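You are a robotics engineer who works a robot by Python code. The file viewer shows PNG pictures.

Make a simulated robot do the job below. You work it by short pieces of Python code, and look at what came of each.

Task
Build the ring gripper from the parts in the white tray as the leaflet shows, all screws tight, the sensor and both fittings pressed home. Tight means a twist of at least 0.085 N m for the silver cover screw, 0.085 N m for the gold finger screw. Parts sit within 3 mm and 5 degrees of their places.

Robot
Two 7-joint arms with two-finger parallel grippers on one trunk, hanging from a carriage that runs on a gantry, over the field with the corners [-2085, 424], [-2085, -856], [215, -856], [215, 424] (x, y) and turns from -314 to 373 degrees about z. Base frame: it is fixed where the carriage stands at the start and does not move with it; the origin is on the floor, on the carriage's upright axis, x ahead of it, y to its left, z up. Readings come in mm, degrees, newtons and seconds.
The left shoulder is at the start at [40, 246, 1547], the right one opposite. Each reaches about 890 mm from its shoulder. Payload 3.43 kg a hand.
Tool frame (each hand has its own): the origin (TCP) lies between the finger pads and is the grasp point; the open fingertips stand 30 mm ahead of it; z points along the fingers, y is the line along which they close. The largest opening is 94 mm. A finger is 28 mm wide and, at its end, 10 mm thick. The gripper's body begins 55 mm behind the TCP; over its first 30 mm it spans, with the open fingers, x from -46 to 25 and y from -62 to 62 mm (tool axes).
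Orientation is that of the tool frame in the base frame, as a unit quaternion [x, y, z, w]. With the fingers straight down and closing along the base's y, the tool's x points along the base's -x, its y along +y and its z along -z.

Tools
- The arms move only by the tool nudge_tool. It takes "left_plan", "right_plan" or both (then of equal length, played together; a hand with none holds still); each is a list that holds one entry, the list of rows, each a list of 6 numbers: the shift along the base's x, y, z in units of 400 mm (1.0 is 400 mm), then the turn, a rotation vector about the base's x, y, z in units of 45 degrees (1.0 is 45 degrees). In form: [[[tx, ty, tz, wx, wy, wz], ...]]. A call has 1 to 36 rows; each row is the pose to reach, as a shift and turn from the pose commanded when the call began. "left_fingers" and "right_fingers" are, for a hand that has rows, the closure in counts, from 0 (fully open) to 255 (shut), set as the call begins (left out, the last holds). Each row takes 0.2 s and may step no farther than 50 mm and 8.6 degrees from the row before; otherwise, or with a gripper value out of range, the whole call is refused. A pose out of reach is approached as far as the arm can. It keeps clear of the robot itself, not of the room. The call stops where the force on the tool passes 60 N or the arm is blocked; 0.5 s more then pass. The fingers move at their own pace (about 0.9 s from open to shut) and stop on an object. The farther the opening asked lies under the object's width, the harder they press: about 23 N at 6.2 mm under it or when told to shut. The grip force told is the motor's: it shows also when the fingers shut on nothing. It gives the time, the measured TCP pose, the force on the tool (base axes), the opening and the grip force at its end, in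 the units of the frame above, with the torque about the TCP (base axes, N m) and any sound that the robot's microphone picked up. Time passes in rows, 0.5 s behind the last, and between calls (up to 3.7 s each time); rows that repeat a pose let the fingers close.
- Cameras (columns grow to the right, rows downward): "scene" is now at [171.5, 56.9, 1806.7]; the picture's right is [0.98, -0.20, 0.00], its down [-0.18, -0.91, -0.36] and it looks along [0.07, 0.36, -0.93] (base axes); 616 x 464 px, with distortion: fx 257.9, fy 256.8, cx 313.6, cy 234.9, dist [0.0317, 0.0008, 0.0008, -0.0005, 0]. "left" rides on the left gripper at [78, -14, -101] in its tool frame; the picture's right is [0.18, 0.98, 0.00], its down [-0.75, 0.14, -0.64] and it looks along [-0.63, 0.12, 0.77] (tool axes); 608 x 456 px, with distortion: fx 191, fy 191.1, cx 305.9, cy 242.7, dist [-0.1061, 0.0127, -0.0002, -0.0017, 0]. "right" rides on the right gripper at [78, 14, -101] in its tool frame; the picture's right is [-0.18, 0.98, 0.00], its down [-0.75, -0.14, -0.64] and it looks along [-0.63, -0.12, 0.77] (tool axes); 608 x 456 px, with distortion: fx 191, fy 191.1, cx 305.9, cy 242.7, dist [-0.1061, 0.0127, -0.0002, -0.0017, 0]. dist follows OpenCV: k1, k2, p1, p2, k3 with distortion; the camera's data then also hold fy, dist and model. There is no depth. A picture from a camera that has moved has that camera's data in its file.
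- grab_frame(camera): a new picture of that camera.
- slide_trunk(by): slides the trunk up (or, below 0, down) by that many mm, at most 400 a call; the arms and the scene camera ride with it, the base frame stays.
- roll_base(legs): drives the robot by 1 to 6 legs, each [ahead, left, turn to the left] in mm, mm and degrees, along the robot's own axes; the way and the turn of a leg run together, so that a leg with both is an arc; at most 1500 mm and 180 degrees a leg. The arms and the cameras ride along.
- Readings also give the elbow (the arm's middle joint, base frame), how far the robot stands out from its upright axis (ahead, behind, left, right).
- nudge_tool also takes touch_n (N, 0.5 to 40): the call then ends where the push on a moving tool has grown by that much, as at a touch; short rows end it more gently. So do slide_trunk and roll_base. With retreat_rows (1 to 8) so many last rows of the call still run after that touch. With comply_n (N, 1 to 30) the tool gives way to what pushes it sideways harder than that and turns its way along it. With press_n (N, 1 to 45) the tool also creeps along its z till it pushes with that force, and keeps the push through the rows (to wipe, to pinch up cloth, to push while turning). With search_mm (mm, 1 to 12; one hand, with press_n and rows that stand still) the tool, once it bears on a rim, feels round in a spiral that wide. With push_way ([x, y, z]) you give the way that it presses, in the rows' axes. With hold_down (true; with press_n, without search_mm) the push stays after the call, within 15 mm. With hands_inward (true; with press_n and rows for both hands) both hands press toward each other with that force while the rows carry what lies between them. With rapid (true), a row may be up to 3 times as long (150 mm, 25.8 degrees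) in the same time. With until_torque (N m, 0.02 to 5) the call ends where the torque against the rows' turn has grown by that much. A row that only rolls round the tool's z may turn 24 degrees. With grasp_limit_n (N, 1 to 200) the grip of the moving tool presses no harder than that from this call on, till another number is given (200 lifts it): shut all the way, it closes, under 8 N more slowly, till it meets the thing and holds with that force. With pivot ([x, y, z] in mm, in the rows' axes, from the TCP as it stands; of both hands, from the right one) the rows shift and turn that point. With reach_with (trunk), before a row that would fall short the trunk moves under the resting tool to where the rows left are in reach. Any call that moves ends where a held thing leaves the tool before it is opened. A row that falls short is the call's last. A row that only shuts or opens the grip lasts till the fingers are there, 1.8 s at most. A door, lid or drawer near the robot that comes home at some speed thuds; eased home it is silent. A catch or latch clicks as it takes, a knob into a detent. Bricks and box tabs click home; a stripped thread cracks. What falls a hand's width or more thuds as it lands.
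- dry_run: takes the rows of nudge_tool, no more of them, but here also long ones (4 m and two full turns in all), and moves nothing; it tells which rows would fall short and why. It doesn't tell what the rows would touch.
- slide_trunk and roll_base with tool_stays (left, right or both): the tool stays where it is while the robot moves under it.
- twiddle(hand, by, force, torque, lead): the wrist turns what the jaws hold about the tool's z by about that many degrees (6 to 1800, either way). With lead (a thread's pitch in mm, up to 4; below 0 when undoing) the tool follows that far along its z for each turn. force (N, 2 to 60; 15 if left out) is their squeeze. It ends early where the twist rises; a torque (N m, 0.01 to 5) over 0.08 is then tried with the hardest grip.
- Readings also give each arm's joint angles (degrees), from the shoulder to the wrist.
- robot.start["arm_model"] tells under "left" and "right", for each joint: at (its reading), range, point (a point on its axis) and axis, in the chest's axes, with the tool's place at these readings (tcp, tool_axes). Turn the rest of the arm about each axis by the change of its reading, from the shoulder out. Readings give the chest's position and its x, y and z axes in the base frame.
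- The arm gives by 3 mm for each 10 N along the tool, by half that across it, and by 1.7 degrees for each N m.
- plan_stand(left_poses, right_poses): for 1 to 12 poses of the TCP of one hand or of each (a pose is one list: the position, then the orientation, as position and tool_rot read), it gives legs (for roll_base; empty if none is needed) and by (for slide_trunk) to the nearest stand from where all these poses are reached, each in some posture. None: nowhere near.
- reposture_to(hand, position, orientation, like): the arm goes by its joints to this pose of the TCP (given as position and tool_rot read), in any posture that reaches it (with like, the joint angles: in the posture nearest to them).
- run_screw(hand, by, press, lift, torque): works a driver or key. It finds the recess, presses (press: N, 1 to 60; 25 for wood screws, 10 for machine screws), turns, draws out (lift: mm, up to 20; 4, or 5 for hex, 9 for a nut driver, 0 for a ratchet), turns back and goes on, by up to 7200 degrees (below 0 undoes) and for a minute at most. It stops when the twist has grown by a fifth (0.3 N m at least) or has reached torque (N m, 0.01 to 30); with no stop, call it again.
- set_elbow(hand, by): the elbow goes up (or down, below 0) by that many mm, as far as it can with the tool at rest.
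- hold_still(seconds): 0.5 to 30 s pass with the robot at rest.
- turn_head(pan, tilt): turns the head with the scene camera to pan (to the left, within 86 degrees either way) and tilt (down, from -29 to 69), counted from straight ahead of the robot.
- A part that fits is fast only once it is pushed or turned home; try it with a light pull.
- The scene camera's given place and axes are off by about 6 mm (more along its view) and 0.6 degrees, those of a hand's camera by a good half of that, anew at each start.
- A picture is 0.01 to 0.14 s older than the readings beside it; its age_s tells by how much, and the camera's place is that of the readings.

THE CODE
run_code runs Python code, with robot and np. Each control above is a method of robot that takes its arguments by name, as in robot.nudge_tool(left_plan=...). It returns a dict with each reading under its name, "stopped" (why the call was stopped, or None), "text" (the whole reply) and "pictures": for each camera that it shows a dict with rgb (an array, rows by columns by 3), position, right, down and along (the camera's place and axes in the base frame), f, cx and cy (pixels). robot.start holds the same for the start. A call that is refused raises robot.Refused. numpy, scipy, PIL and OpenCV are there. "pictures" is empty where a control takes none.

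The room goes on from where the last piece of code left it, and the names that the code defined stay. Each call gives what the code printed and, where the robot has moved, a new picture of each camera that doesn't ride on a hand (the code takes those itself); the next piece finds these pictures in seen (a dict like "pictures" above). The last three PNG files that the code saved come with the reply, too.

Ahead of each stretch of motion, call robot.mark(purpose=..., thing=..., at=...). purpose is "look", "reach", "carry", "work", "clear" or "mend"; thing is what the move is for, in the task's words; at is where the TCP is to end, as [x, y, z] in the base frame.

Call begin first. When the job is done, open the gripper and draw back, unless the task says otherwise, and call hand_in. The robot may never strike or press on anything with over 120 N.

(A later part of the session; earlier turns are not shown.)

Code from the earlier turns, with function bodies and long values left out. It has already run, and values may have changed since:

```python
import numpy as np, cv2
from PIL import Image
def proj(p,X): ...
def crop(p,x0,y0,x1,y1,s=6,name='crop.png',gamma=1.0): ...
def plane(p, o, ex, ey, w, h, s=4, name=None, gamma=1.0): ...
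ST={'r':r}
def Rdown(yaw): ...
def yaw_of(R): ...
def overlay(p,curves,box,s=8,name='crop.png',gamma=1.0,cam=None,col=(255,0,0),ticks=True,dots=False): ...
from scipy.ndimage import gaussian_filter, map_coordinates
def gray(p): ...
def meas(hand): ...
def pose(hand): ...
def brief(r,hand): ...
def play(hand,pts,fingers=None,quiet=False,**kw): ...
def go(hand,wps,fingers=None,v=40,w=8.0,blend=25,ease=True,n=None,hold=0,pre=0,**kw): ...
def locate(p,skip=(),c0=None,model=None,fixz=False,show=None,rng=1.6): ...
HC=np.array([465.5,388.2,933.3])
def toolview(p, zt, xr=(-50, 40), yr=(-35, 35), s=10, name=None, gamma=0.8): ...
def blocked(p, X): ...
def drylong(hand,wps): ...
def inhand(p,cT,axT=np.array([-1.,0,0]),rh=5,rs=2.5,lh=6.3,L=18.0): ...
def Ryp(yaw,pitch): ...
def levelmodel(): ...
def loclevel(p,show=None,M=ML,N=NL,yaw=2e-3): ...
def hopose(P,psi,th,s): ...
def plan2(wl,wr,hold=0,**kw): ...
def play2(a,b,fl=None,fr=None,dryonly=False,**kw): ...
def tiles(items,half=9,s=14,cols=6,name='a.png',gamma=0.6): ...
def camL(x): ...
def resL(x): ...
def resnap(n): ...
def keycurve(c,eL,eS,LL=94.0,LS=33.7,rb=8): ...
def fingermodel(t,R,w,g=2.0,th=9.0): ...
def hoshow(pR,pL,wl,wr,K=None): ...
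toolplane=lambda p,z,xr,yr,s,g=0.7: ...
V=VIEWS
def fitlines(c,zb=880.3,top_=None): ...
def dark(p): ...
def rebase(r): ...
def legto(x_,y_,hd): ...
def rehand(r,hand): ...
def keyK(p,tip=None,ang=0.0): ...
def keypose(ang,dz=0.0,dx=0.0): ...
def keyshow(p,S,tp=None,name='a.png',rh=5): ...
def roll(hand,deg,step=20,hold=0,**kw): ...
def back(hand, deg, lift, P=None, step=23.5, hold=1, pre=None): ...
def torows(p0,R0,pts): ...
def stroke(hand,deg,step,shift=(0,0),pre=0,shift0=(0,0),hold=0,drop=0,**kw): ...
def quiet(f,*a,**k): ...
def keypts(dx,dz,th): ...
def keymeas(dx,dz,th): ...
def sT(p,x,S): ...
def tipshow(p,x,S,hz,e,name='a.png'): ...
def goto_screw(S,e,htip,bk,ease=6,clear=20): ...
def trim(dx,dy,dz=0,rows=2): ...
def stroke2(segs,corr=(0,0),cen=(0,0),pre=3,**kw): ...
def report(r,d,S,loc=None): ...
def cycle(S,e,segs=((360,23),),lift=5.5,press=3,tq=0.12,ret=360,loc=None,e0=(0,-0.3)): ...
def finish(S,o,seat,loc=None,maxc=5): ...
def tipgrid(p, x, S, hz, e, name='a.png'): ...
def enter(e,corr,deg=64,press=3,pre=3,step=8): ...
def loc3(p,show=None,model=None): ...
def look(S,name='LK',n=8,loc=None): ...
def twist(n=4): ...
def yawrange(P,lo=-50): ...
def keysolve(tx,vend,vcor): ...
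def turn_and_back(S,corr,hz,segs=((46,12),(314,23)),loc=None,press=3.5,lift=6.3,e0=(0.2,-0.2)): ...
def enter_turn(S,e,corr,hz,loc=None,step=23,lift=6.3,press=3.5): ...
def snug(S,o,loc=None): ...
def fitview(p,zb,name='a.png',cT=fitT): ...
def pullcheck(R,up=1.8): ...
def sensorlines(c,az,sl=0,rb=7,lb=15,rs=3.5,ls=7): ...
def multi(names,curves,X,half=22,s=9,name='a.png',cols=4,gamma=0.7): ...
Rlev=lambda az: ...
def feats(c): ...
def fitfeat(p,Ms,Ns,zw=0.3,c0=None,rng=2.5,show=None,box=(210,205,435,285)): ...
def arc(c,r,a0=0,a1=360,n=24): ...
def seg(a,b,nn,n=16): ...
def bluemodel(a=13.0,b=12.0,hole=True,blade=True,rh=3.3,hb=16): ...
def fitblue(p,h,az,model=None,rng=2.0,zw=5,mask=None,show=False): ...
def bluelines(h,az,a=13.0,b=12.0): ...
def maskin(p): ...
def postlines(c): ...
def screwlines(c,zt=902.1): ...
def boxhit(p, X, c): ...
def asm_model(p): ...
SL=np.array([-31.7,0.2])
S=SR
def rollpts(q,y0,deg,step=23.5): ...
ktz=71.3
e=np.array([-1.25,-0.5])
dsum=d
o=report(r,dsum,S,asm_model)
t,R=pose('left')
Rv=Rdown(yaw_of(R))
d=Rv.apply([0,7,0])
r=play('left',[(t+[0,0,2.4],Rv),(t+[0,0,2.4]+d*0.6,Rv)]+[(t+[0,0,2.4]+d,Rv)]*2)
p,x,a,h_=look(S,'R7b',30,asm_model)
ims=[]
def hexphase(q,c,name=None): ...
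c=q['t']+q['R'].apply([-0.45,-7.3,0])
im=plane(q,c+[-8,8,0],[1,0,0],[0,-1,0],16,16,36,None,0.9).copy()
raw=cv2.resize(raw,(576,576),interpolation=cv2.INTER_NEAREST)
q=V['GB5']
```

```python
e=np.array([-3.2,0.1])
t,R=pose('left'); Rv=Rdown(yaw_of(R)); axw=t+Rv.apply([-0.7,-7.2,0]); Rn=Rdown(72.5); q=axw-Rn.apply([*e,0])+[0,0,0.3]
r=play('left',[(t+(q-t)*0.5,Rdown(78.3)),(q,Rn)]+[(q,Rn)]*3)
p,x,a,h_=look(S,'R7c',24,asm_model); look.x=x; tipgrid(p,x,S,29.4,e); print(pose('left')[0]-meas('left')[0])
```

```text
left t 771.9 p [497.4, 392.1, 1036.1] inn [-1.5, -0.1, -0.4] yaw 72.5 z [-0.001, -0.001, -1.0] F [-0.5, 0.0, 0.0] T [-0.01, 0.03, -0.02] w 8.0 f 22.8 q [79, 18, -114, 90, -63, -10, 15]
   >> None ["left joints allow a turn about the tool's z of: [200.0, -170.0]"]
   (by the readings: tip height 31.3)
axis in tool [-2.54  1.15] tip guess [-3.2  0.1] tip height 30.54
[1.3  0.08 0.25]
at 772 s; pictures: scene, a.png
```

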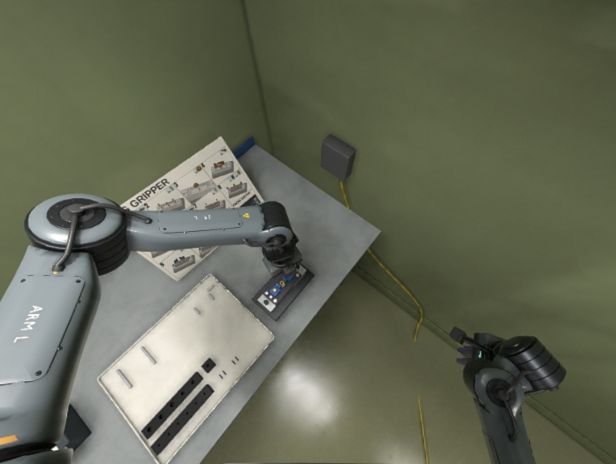

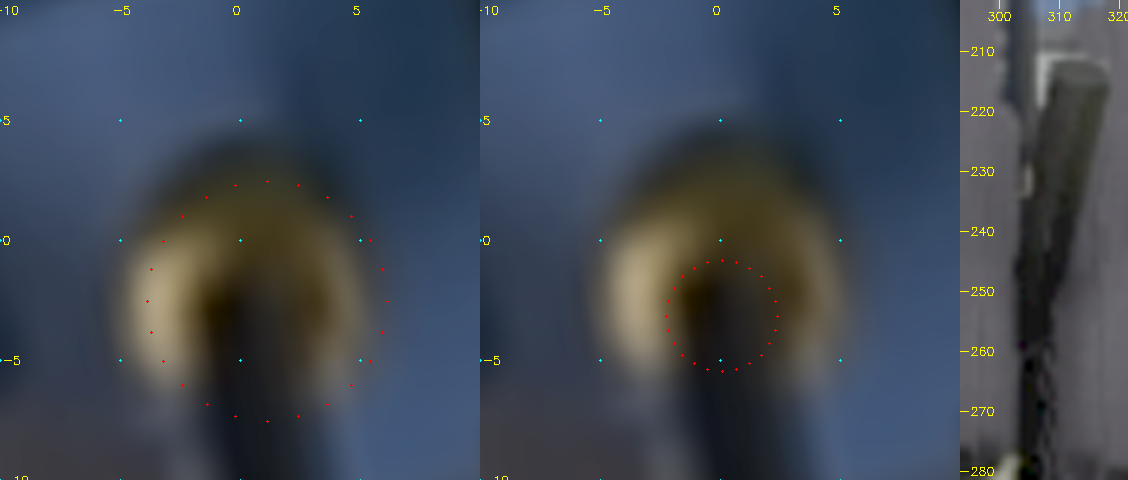

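```python
robot.mark(purpose='work',thing='gold screw',at=(HC+[S[0],S[1],26+ktz]).tolist())
t,R=pose('left'); Rv=Rdown(yaw_of(R)); d=Rv.apply([0.25,-0.2,0])
r=play('left',[(t+d-[0,0,z],Rv) for z in (0.4,0.9,1.4,1.9,2.5,3.2,3.9,4.5,5.0)],touch_n=2)
p,x,a,h_=look(S,'R7d',24,asm_model); look.x=x; tipgrid(p,x,S,29.4,e)
```

```text
left t 773.8 p [497.1, 392.3, 1033.7] inn [-1.3, 0.2, 0.0] yaw 72.5 z [-0.001, -0.001, -1.0] F [0.2, -0.4, -0.3] T [0.01, -0.01, 0.0] w 8.0 f 23.0 q [79, 18, -114, 90, -63, -10, 15]
   >> stopped in row 7 (left hand): the force on the tool changed by as much as was asked; the commanded pose now lies on the row's line, as far along as the tool got ["left joints allow a turn about the tool's z of: [200.0, -170.0]", "stopped in row 7 (left hand): the force on the tool changed by as much as was asked; the commanded pose now lies on the row's line, as far along as the tool got"]
   (by the readings: tip height 29.1)
axis in tool [-3.07  1.47] tip guess [-3.2  0.1] tip height 29.38
at 774 s; pictures: scene, a.png
```

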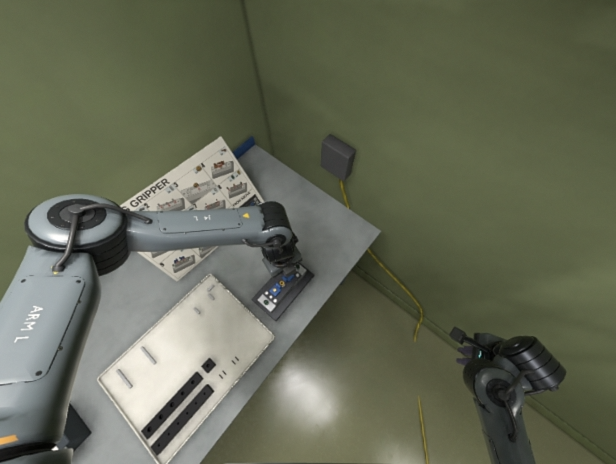

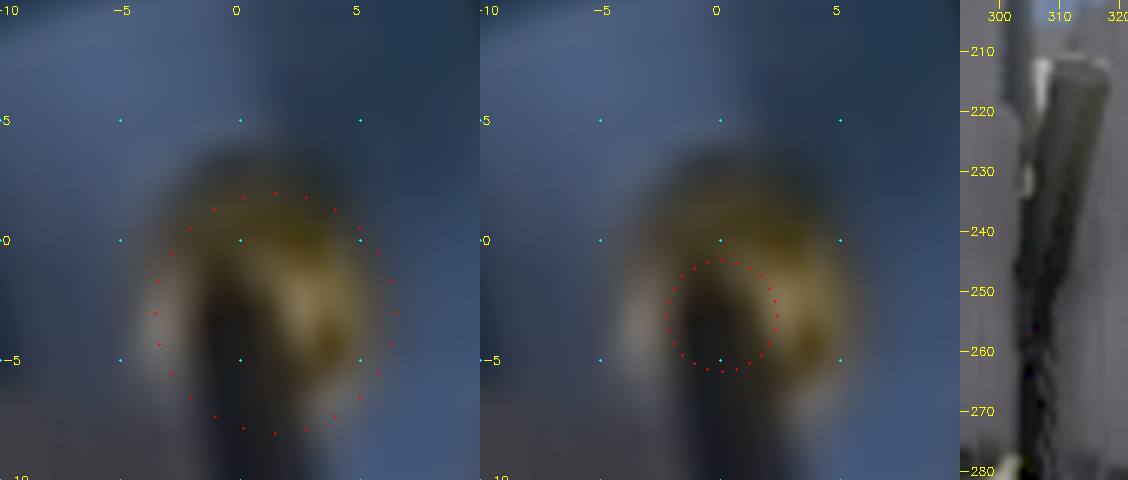

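```python
trim(0.1,0.75,-0.5,rows=3)
p,x,a,h_=look(S,'R7e',24,asm_model); look.x=x; tipgrid(p,x,S,29.4,e); print(pose('left')[0]-meas('left')[0])
```

```text
(by the readings: tip height 29.3)
axis in tool [-3.76  0.98] tip guess [-3.2  0.1] tip height 29.37
[ 0.45 -0.47  0.11]
at 774 s; pictures: scene, a.png
```

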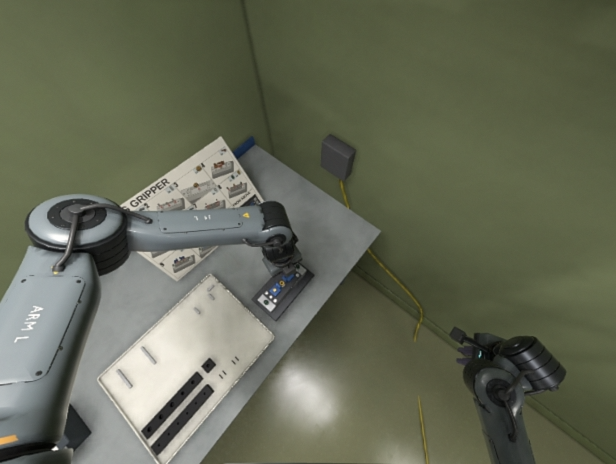

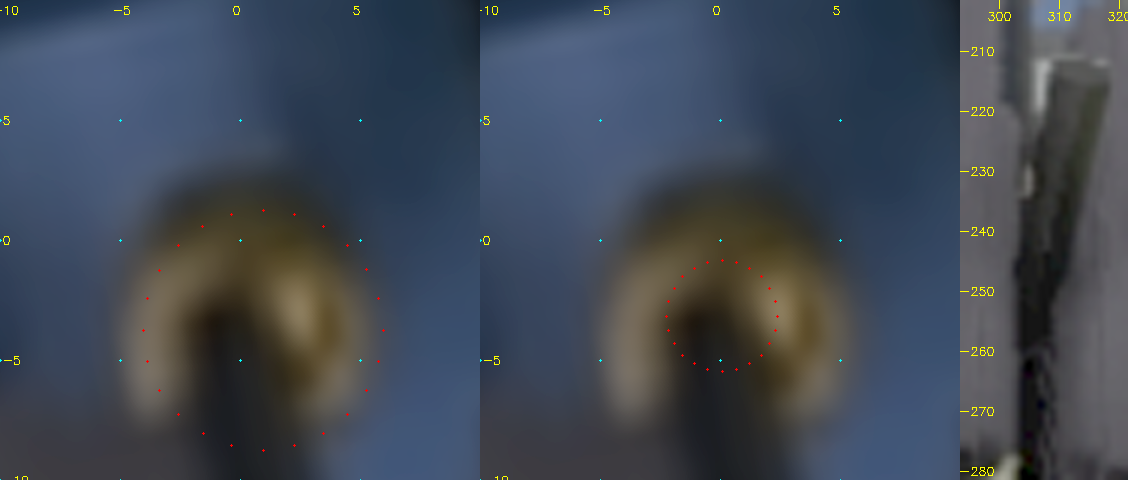

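```python
t,R=pose('left'); Rv=Rdown(yaw_of(R)); d=Rv.apply([-0.1,0.15,0])
r=play('left',[(t+d-[0,0,z],Rv) for z in (0.4,0.9,1.4,2.0,2.7,3.4,4.0,4.5)],touch_n=2.5)
p,x,a,h_=look(S,'R7f',24,asm_model); look.x=x; tipgrid(p,x,S,29.4,e)
```

```text
left t 776.2 p [497.9, 392.3, 1029.8] inn [0.3, 0.1, 0.7] yaw 72.5 z [-0.0, -0.001, -1.0] F [0.1, -0.4, -0.2] T [-0.01, 0.03, 0.0] w 8.0 f 23.1 q [78, 18, -114, 89, -62, -10, 15]
   >> None ["left joints allow a turn about the tool's z of: [200.0, -170.0]"]
   (by the readings: tip height 25.6)
axis in tool [-2.83  0.29] tip guess [-3.2  0.1] tip height 25.71
at 776 s; pictures: scene, a.png
```

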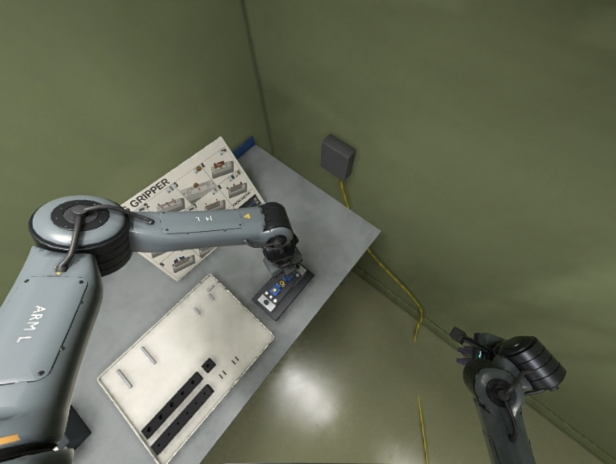

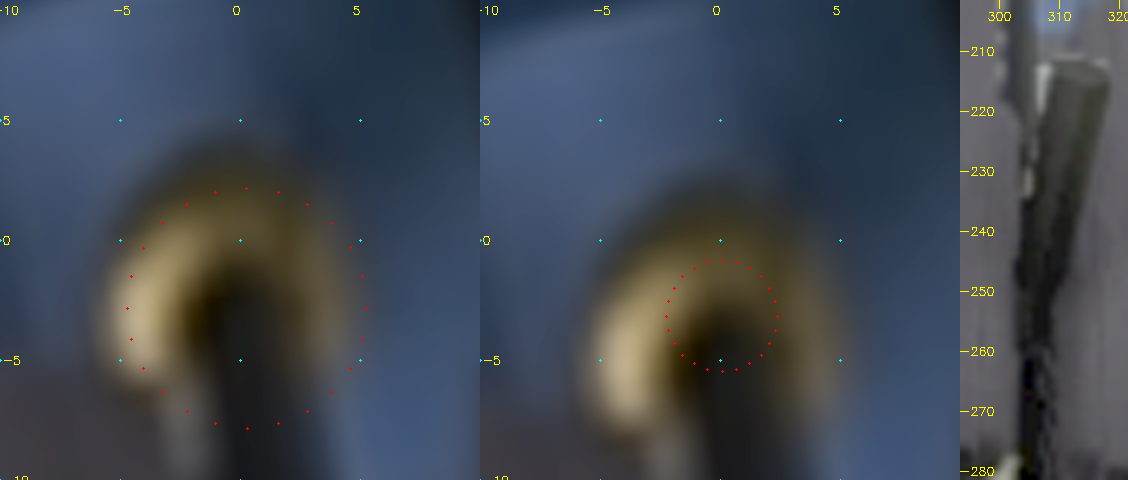

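```python
t,R=pose('left'); Rv=Rdown(yaw_of(R)); d=Rv.apply([-2.2,0,0])
r=play('left',[(t+d*f-[0,0,z],Rv) for f,z in ((0.5,0.3),(1,0.6))],quiet=True); print(r['left_wrist_force'])
r,d=stroke2(((176,6),),pre=0,until_torque=0.10); dsum=d; o=report(r,dsum,S,asm_model); V['R8a']=V['LKe']; tipgrid(o[0],o[1],S,29.4,o[2])
```

```text
[0.2, 1.0, 3.0]
   (by the readings: tip height 25.5)
t 783.3 turned 176 stop None F [-0.6, -0.2, 3.9] T [-0.04, 0.01, 0.01] w 8.0 j7 -152.9 | axis [2.21 0.65] tip height 25.57 []
axis in tool [2.21 0.65] tip guess [2.21 0.65] tip height 25.57
at 783 s; pictures: scene, a.png
```

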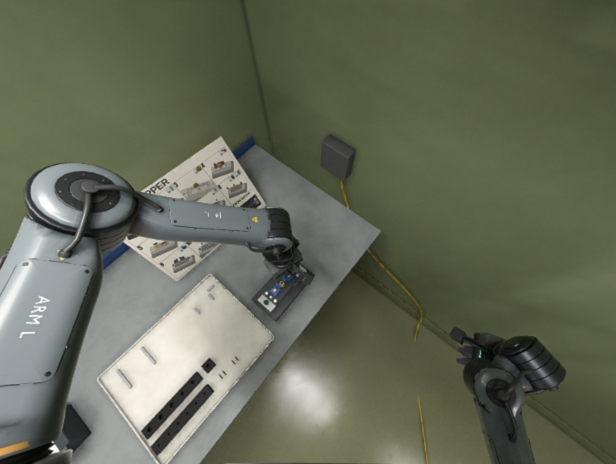

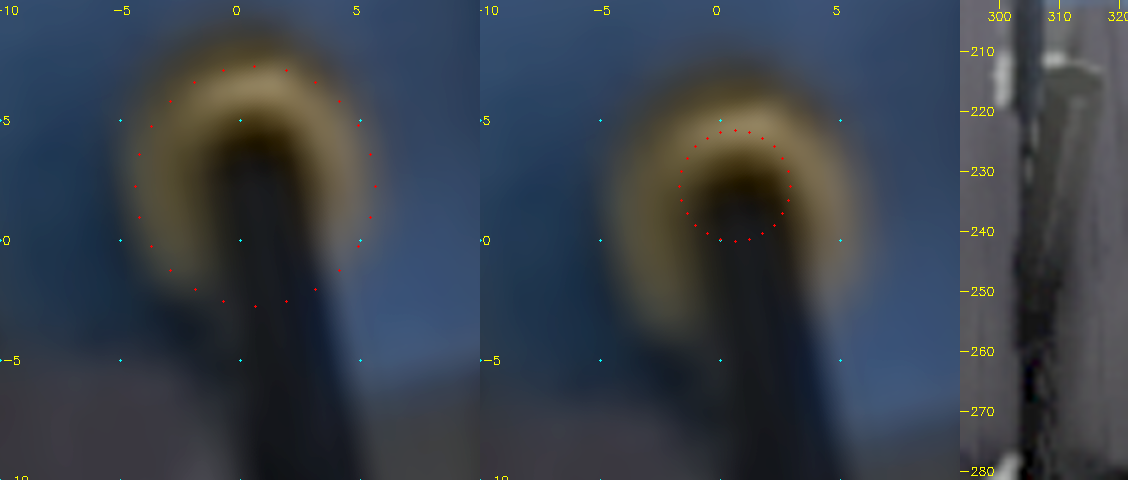

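```python
def shaft_y(p):
    # lateral place of the key's tip in the tool, from the shaft's dark band 6 to 10 mm behind the tip in the picture
    g=gray(p).astype(float); ys=np.arange(-7,9,0.1); out=[]
    for zz in (14,18,22):
        X=p['t']+p['R'].apply(np.c_[np.full(len(ys),look.e[0]),ys,np.full(len(ys),ktz-zz)]); uv=proj(p,X)
        v=map_coordinates(g,[uv[:,1],uv[:,0]],order=3); v=np.log(v+2); k=np.argmin(np.convolve(v,np.ones(35)/35,'same')[25:-25])+25
        d=np.gradient(v); lo=k-35+np.argmin(d[max(k-35,0):k]); hi=k+np.argmax(d[k:k+35]); out.append((ys[lo]+ys[hi])/2)
    return np.array(out)
def out_and_back(axis,deg,lift,e0=(0.4,0.0),ease=8):
    t,R=pose('left'); y0=yaw_of(R); Rv=Rdown(y0); q=t+Rv.apply([*(np.array(axis)-e0),0]); R1=Rdown(y0+ease)
    q2=q+R1.apply([*e0,0])-Rdown(y0+ease+deg).apply([*e0,0])+[0,0,lift]
    pts=[(q,Rdown(y0+ease/2)),(q+[0,0,0.8],R1),(q+[0,0,lift],R1),(q2,R1)]+rollpts(q2,y0+ease,deg)
    return play('left',pts+[pts[-1]]*2,quiet=True)
r=out_and_back(o[2]-[0,0.4],300,6.6); e=np.array([0.4,0.0]); look.e=e
p,x,a,h_=look(S,'R8h',24,asm_model); look.x=x; tipgrid(p,x,S,29.2,e); print(shaft_y(p),pose('left')[0]-meas('left')[0]); brief(r,'left')
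```

```text
(by the readings: tip height 31.0)
axis in tool [0.09 0.14] tip guess [0.4 0. ] tip height 30.36
[-0.15 -0.15 -0.  ] [0.83 0.27 0.14]
left t 787.3 p [497.2, 388.1, 1035.7] inn [-1.3, -0.4, -0.2] yaw -155.7 z [0.001, 0.001, -1.0] F [-0.1, 0.3, 0.2] T [-0.01, -0.01, -0.03] w 8.0 f 23.3 q [68, 21, -97, 89, -74, -21, 141]
   >> None ["left joints allow a turn about the tool's z of: [340.0, -30.0]"]
at 787 s; pictures: scene, a.png
```

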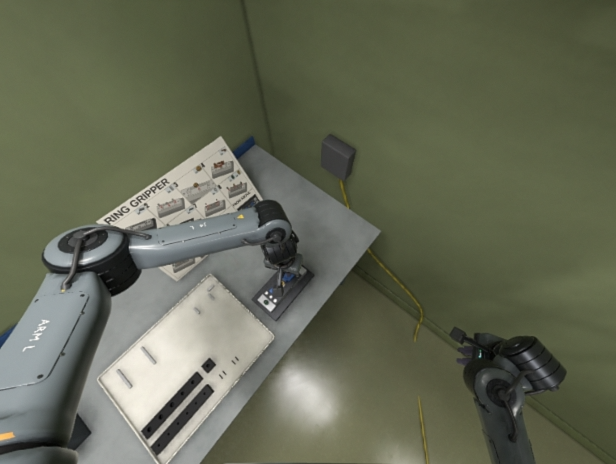

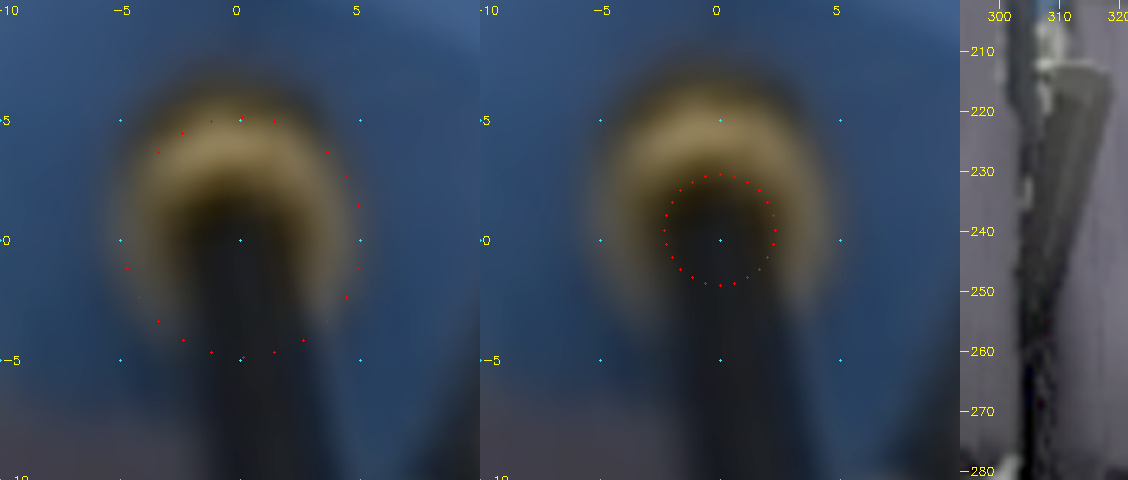

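```python
def lower(corr,zs,touch=2.5):
    t,R=pose('left'); Rv=Rdown(yaw_of(R)); d=Rv.apply([*corr,0])
    r=play('left',[(t+d-[0,0,z],Rv) for z in zs],touch_n=touch,quiet=True)
    p,x,a,h_=look(S,'LKi',14,asm_model); look.x=x; print('lowered: stop',bool(r['stopped']),'F',r['left_wrist_force'],'axis',a.round(2),'tip height %.2f'%h_); return p,x,a,h_,r
o=lower((-0.05,-0.05),(0.6,1.2,1.8,2.6,3.5,4.3,5.0))
if o[3]<27.3:
    r,d=stroke2(((300,9),),pre=0,until_torque=0.10); o=report(r,d,S,asm_model); V['R9a']=V['LKe']
tipgrid(o[0],o[1],S,29.0,o[2])
```

```text
(by the readings: tip height 27.1)
lowered: stop False F [0.1, 0.3, -0.5] axis [0.91 0.57] tip height 26.66
   (by the readings: tip height 27.1)
t 791.5 turned 68 stop stopped in row 9 (left hand): the torque grew by the amount asked; the commanded pose is now the measured one F [0.1, 0.1, 1.1] T [0.0, 0.0, 0.02] w 8.1 j7 76.3 | axis [1.04 0.33] tip height 26.35 []
axis in tool [1.04 0.33] tip guess [1.04 0.33] tip height 26.35
at 792 s; pictures: scene, a.png
```

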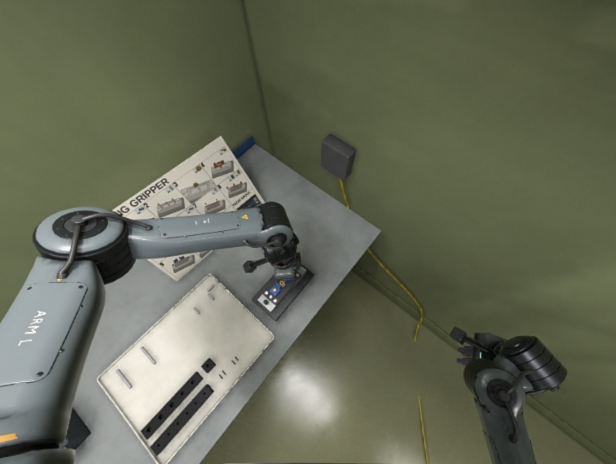

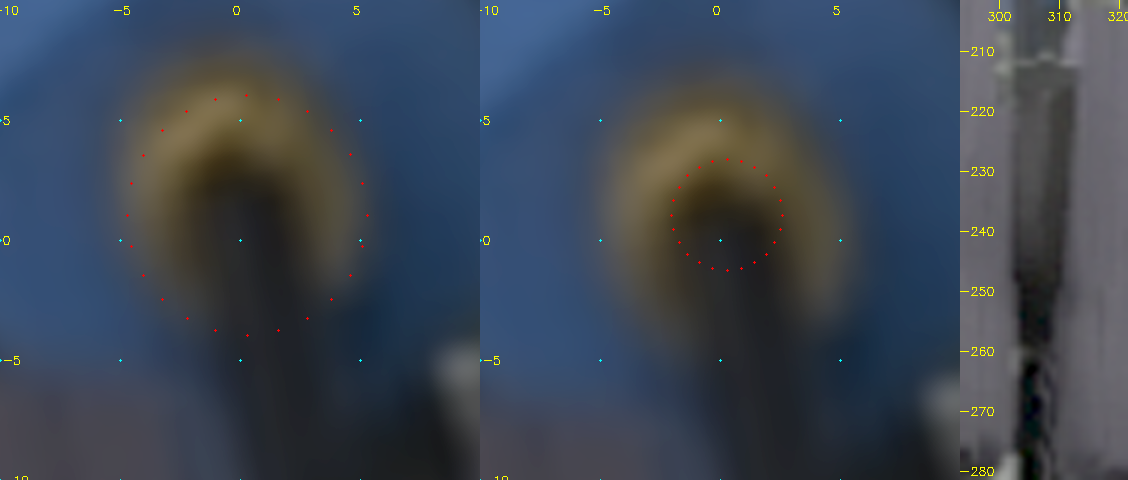

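```python
t,R=pose('left'); r=play('left',[(t-[0,0,0.5],R),(t-[0,0,0.9],R)],quiet=True); print(r['left_wrist_force'],r['left_torque'])
r,d=stroke2(((14,1.5),),pre=0,until_torque=0.13); o=report(r,d,S,asm_model); V['R9b']=V['LKe']; tipgrid(o[0],o[1],S,29.0,o[2])
```

```text
[0.5, 0.0, 0.9] [-0.02, -0.02, 0.01]
   (by the readings: tip height 26.7)
t 795.7 turned 12 stop stopped in row 10 (left hand): the torque grew by the amount asked; the commanded pose is now the measured one F [0.1, 0.6, 0.3] T [0.02, -0.02, 0.07] w 8.9 j7 65.1 | axis [0.55 0.28] tip height 26.38 []
axis in tool [0.55 0.28] tip guess [0.55 0.28] tip height 26.38
at 796 s; pictures: scene, a.png
```

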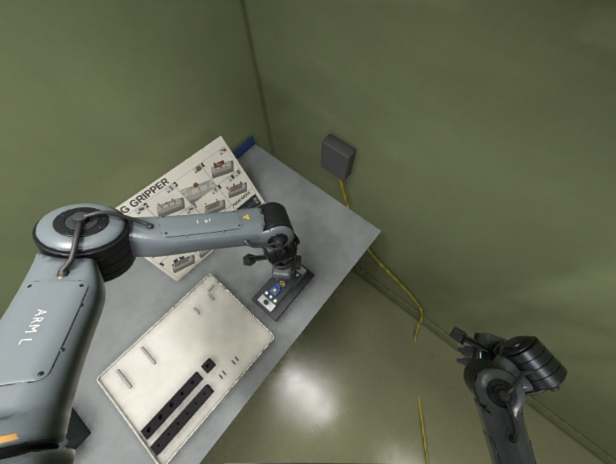

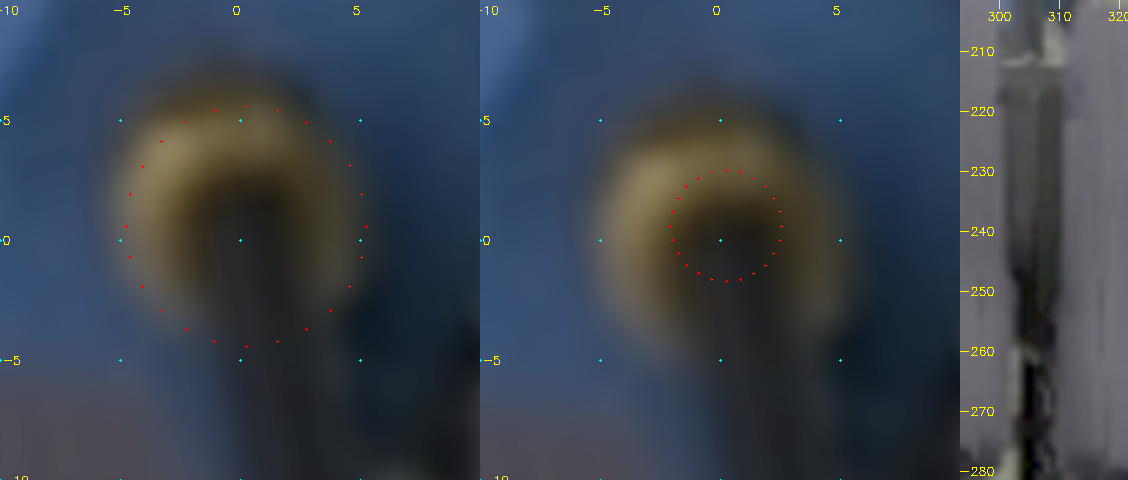

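```python
r,d=stroke2(((2.4,1.2),),pre=0); o=report(r,d,S,asm_model); V['R9c']=V['LKe']; tipgrid(o[0],o[1],S,29.0,o[2]); twist(3)
```

```text
(by the readings: tip height 27.3)
t 796.4 turned 2 stop None F [-0.3, -0.6, 0.6] T [0.03, 0.0, 0.14] w 8.8 j7 62.7 | axis [0.48 0.14] tip height 26.33 []
axis in tool [0.48 0.14] tip guess [0.48 0.14] tip height 26.33
twist [0.14, 0.13, 0.13, 0.13] mean 0.133
at 798 s; pictures: scene, a.png
```

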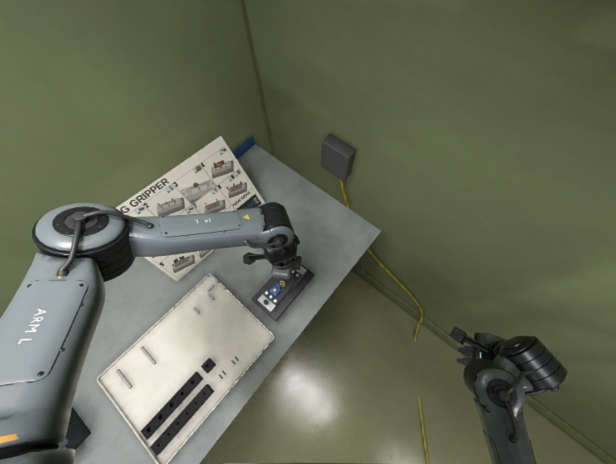

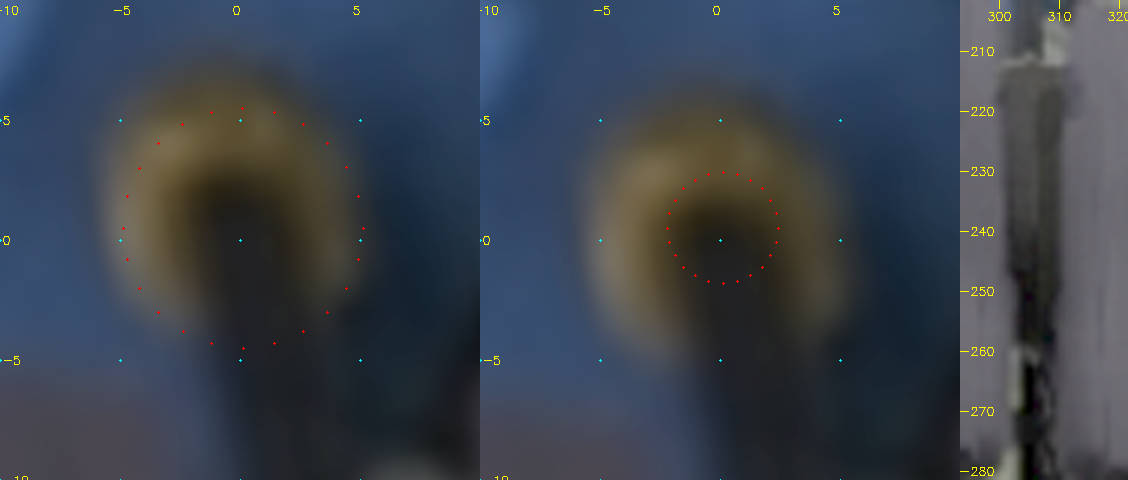

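```python
q=V['GB5']; c=q['x'][:3]+[-31.6,0.35,34.5]
ims=[]
for n,cc in (('GB5',c),('GB6',None),('GB7',None)):
    qq=V[n]
    if cc is None: cc=quiet(locate,qq,model=asm_model(qq),rng=2.0)[:3]+[-31.6,0.35,34.5]
    im=plane(qq,cc+[-7,7,0],[1,0,0],[0,-1,0],14,14,30,None,1.6).copy()
    for k in range(6): cv2.circle(im,(int(210+30*4.3*np.cos(np.radians(47+60*k))),int(210-30*4.3*np.sin(np.radians(47+60*k)))),3,(255,0,0),-1)
    ims.append(im); hexphase(qq,cc); print()
Image.fromarray(np.hstack(ims)).save('a.png')
t,R=pose('left'); print('yaw',yaw_of(R)); P=look.x[:3]+[SL[0],SL[1],36.5+ktz]; print(yawrange(P))
```

```text
r2.2 |h| [0.6 0.9 1.1 0.4 0.7] ph6 49
r2.5 |h| [0.5 1.6 3.9 0.3 1.2] ph6 48
r2.8 |h| [1.  1.5 6.5 0.9 0.4] ph6 47
r3.1 |h| [1.6 0.7 3.5 1.4 1.2] ph6 47
r3.4 |h| [0.9 1.  1.3 0.9 0.9] ph6 54

r2.2 |h| [1.1 2.2 2.8 1.1 0.8] ph6 50
r2.5 |h| [1.9 2.9 5.1 1.7 1.2] ph6 48
r2.8 |h| [1.3 0.3 4.7 2.  1.1] ph6 47
r3.1 |h| [0.6 1.7 3.1 2.  0.4] ph6 45
r3.4 |h| [1.9 0.9 1.3 0.9 0.5] ph6 44

r2.2 |h| [1.2 2.6 2.3 0.7 0.6] ph6 40
r2.5 |h| [1.8 3.5 4.5 0.7 1. ] ph6 44
r2.8 |h| [1.5 0.4 4.7 1.6 1. ] ph6 49
r3.1 |h| [1.3 0.9 2.6 1.5 0.5] ph6 51
r3.4 |h| [1.3 0.4 1.6 1.  0.6] ph6 49

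yaw 121.27564959158246
114.3
at 798 s; pictures: scene, a.png
```

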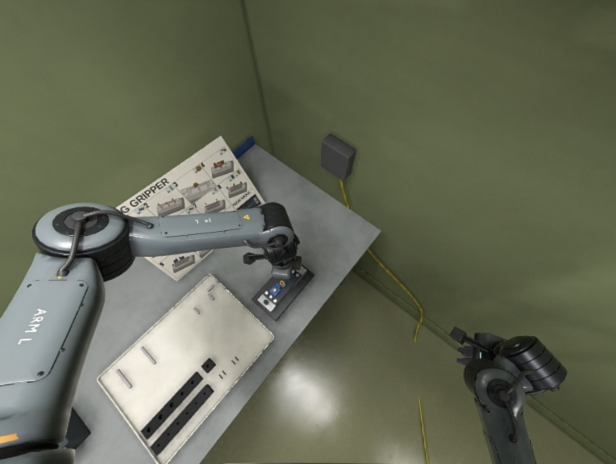

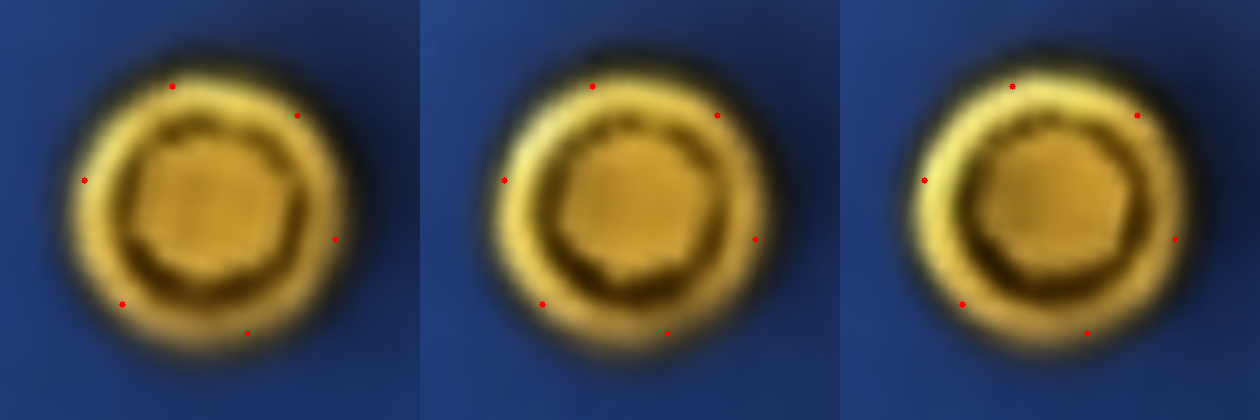

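```python
t,R=pose('left'); y0=yaw_of(R)
robot.mark(purpose='clear',thing='gold screw',at=(t+[0,0,23]).tolist())
r=play('left',[(t,Rdown(y0+6)),(t,Rdown(y0+12)),(t+[0,0,2],Rdown(y0+14)),(t+[0,0,8],Rdown(y0+14)),(t+[0,0,23],Rdown(y0+14))])
p,x,a,h_=look(S,'L0',24,asm_model); look.x=x; print(a,h_)
im=toolview(p,p['t'][2]-ktz,(-10,14),(-10,10),24,None,0.55)
for k in range(24): cv2.circle(im,(int(240+2.6*24*np.cos(k*np.pi/12)),int((14-0.5)*24+2.6*24*np.sin(k*np.pi/12))),1,(255,0,0),-1)
c=overlay(p,[],(294,202,322,274),8,None,0.45)
Image.fromarray(np.hstack([im[:576],c[:576]])).save('a.png'); print(shaft_y(p))
```

```text
left t 799.2 p [496.6, 388.0, 1054.1] inn [0.6, -0.4, 0.1] yaw 135.3 z [-0.0, 0.001, -1.0] F [-1.0, 1.1, 0.8] T [0.02, -0.02, -0.01] w 8.4 f 22.6 q [76, 20, -105, 92, -70, -14, 78]
   >> None ["left joints allow a turn about the tool's z of: [270.0, -100.0]"]
   (by the readings: tip height 49.6)
[ 0.98 -0.12] 49.264314953853386
[0.2  1.4  0.75]
at 799 s; pictures: scene, a.png
```

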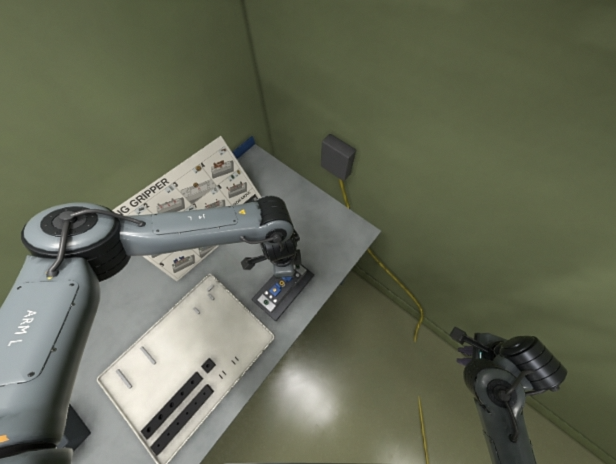

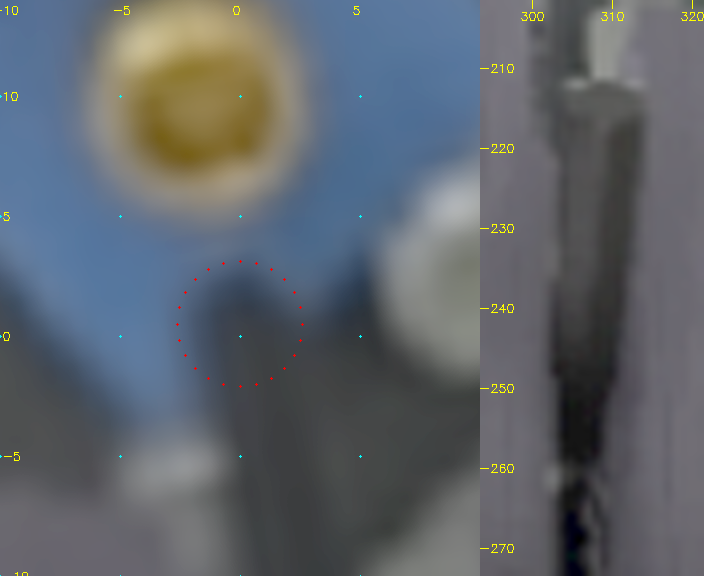

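```python
S=SL; e=np.array([0.5,0.15]); look.e=e; Rn=Rdown(194.5)
t,R=pose('left'); P=x[:3]+[S[0],S[1],36.3]-Rn.apply([e[0],e[1]+0.4,ktz])
robot.mark(purpose='reach',thing='second gold screw (with the hex key)',at=P.tolist())
r=go('left',[(np.r_[P[:2],t[2]-2],Rdown(186)),(P,Rn)],blend=6,hold=3)
p,x,a,h_=look(S,'L1h',24,asm_model); look.x=x; tipgrid(p,x,S,34.5,e); print(shaft_y(p),pose('left')[0]-meas('left')[0])
```

```text
left t 801.9 p [433.1, 388.5, 1041.4] inn [0.7, -0.7, 1.0] yaw -165.5 z [-0.001, 0.001, -1.0] F [-0.5, 0.0, -1.0] T [0.04, -0.02, -0.03] w 8.4 f 22.6 q [70, 29, -103, 103, -71, -22, 138]
   >> None ["left joints allow a turn about the tool's z of: [330.0, -40.0]"]
   (by the readings: tip height 37.6)
axis in tool [ 0.21 -0.09] tip guess [0.5  0.15] tip height 36.47
[ 0.45 -0.85 -0.7 ] [-0.51  0.52 -0.75]
at 802 s; pictures: scene, a.png
```

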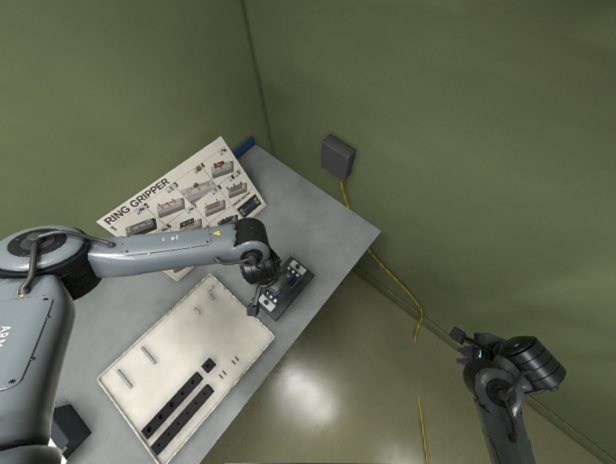

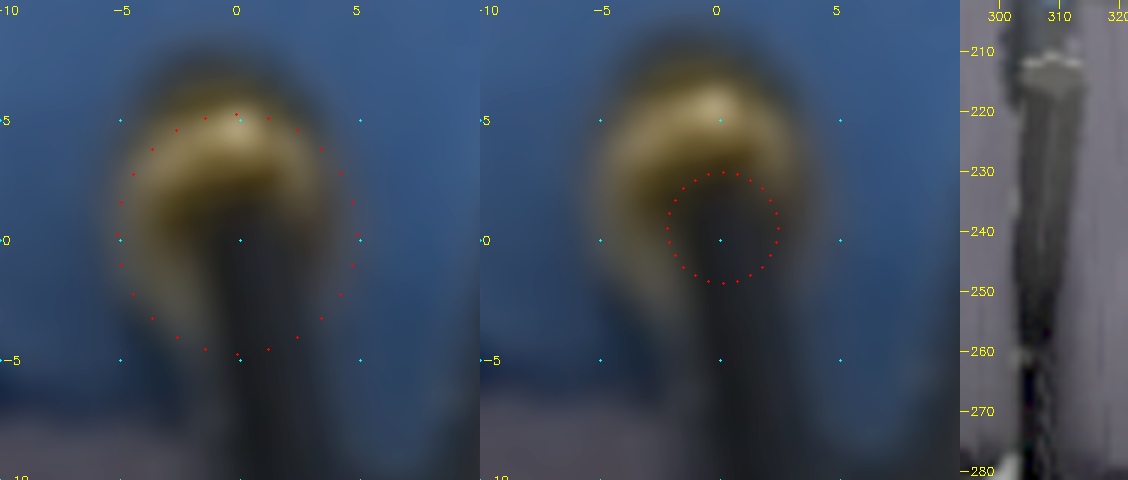

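```python
trim(-0.1,-0.7,1.3,rows=3)
p,x,a,h_=look(S,'L1i',24,asm_model); look.x=x; tipgrid(p,x,S,34.5,e); print(shaft_y(p),pose('left')[0]-meas('left')[0])
```

```text
(by the readings: tip height 36.0)
axis in tool [0.6  0.86] tip guess [0.5  0.15] tip height 35.45
[-0.65 -0.7  -0.65] [-1.23  0.59 -0.4 ]
at 803 s; pictures: scene, a.png
```

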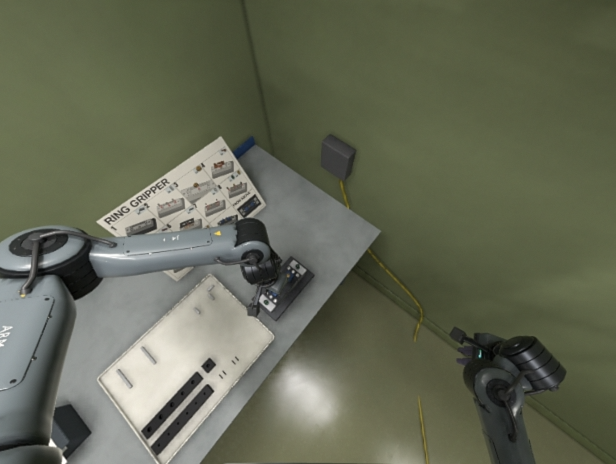

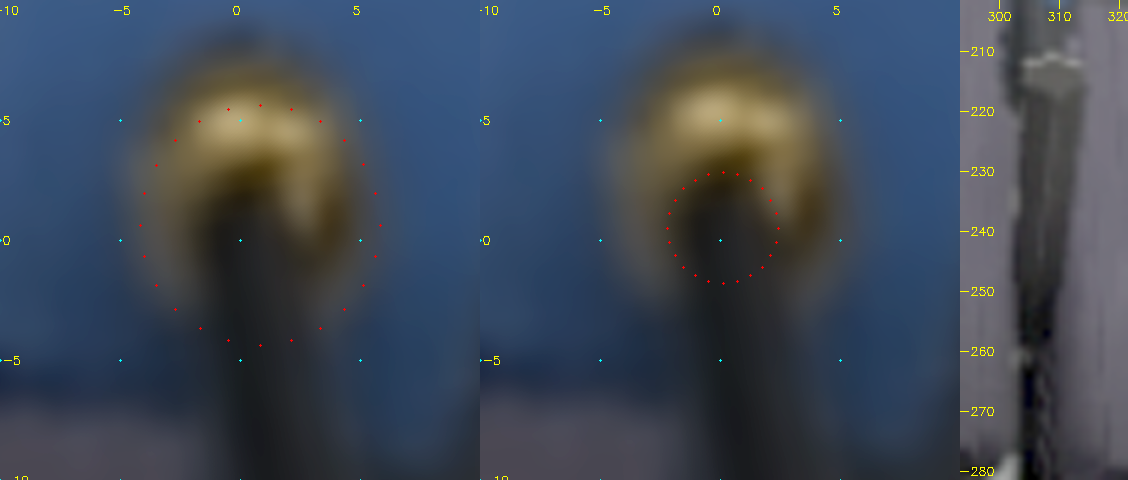

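```python
robot.mark(purpose='work',thing='second gold screw',at=(HC+[S[0],S[1],26+ktz]).tolist())
o=lower((0.25,0.1),(0.6,1.2,1.8,2.6,3.5,4.3,5.0))
if o[3]<32.6:
    r,d=stroke2(((308,23),),pre=0,press_n=2.5,until_torque=0.10); o=report(r,d,S,asm_model); V['L1e']=V['LKe']
tipgrid(o[0],o[1],S,33.8,o[2])
```

```text
(by the readings: tip height 32.3)
lowered: stop True F [-0.5, -0.9, 0.1] axis [0.26 0.99] tip height 32.16
   (by the readings: tip height 29.4)
t 808.0 turned 308 stop None F [0.6, -0.5, 3.4] T [-0.05, 0.01, 0.02] w 8.3 j7 -154.0 | axis [-1.    0.84] tip height 29.52 []
axis in tool [-1.    0.84] tip guess [-1.    0.84] tip height 29.52
at 808 s; pictures: scene, a.png
```

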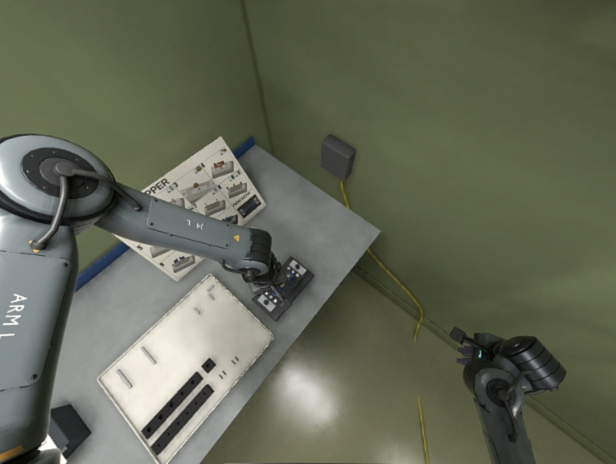

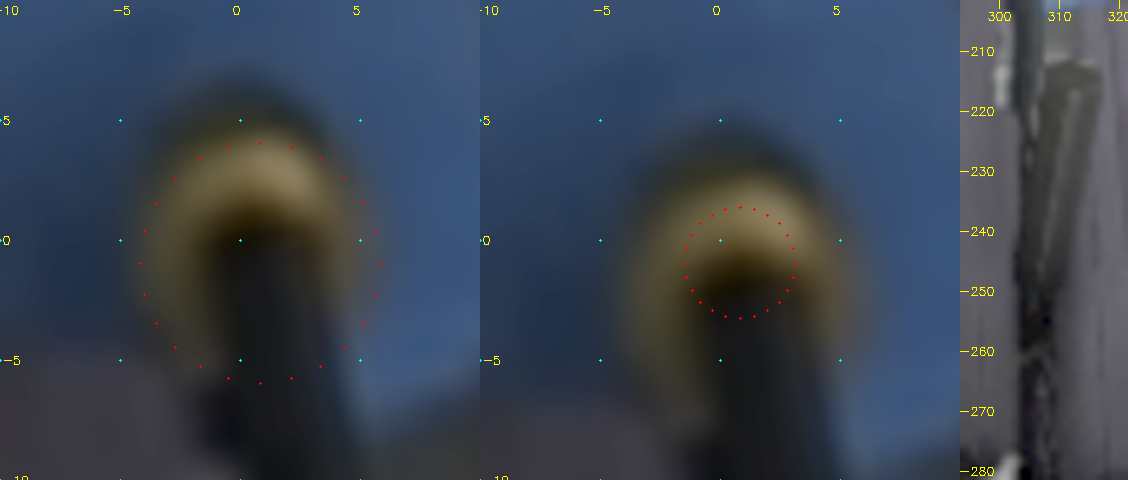

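```python
def hov(hz,name):
    p,x,a,h_=look(S,name,20,asm_model); look.x=x; tipgrid(p,x,S,hz,look.e); print('lag',np.round(pose('left')[0]-meas('left')[0],1),'j7',ST['r']['left_joint angles'][6]); return p,x,a,h_
look.e=np.array([0.4,0.0]); r=out_and_back(o[2]-[0,0.2],300,6.8); hov(33.4,'L2h');
```

```text
(by the readings: tip height 34.6)
axis in tool [ 1.21 -0.73] tip guess [0.4 0. ] tip height 34.81
lag [ 0.2 -0.3  0.3] j7 136.5
at 812 s; pictures: scene, a.png
```

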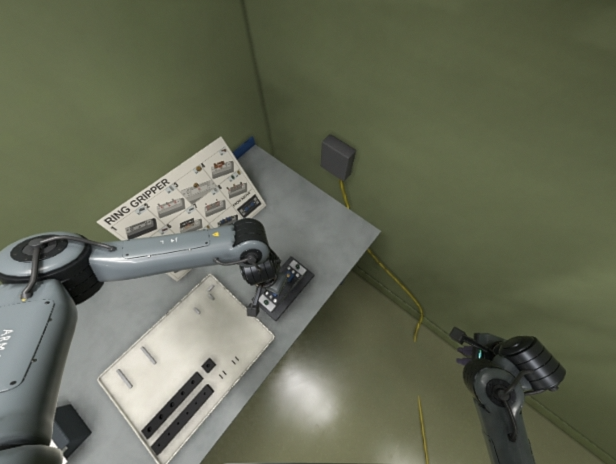

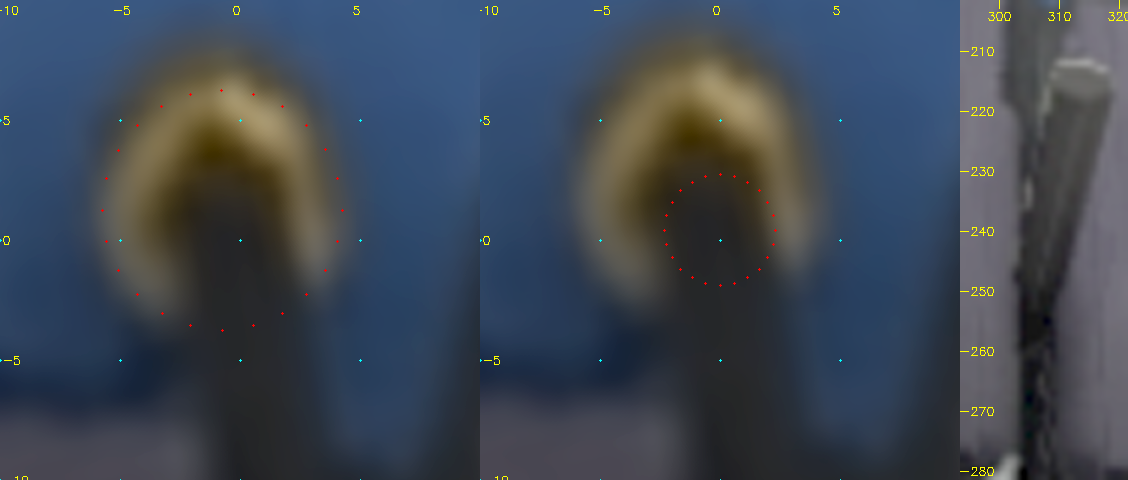

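```python
def in_and_turn(corr,hz,h0,name,segs=((308,23),),press=2.5):
    dz=h0-hz+3.5; zs=[0.4,1.0]+list(np.linspace(1.6,dz,max(int(np.ceil((dz-1.6)/0.85)),1)+1))
    o=lower(corr,zs)
    if o[3]<hz-1.5:
        r,d=stroke2(segs,pre=0,press_n=press,until_torque=0.10); o=report(r,d,S,asm_model); V[name]=V['LKe']; ok=True
    else: ok=False
    tipgrid(o[0],o[1],S,hz-0.7*ok,o[2],'b.png'); return o,ok
o,ok=in_and_turn((0.15,-0.4),33.4,34.8,'L2e')
if ok and not o[4]['stopped']:
    r=out_and_back(o[2]-[0,0.2],300,6.8); hov(o[3]+3.9,'L3h')
```

```text
(by the readings: tip height 29.9)
lowered: stop False F [0.3, 0.0, -1.5] axis [0.6  0.23] tip height 29.63
   (by the readings: tip height 27.8)
t 817.8 turned 308 stop None F [1.2, -0.2, -0.4] T [-0.02, -0.01, 0.02] w 8.3 j7 -155.6 | axis [-0.    0.17] tip height 28.50 []
axis in tool [-0.    0.17] tip guess [-0.    0.17] tip height 28.50
   (by the readings: tip height 35.4)
axis in tool [ 1.37 -0.1 ] tip guess [0.4 0. ] tip height 34.66
lag [-0.2  0.2 -0.4] j7 137.2
at 822 s; pictures: scene, b.png, a.png
```

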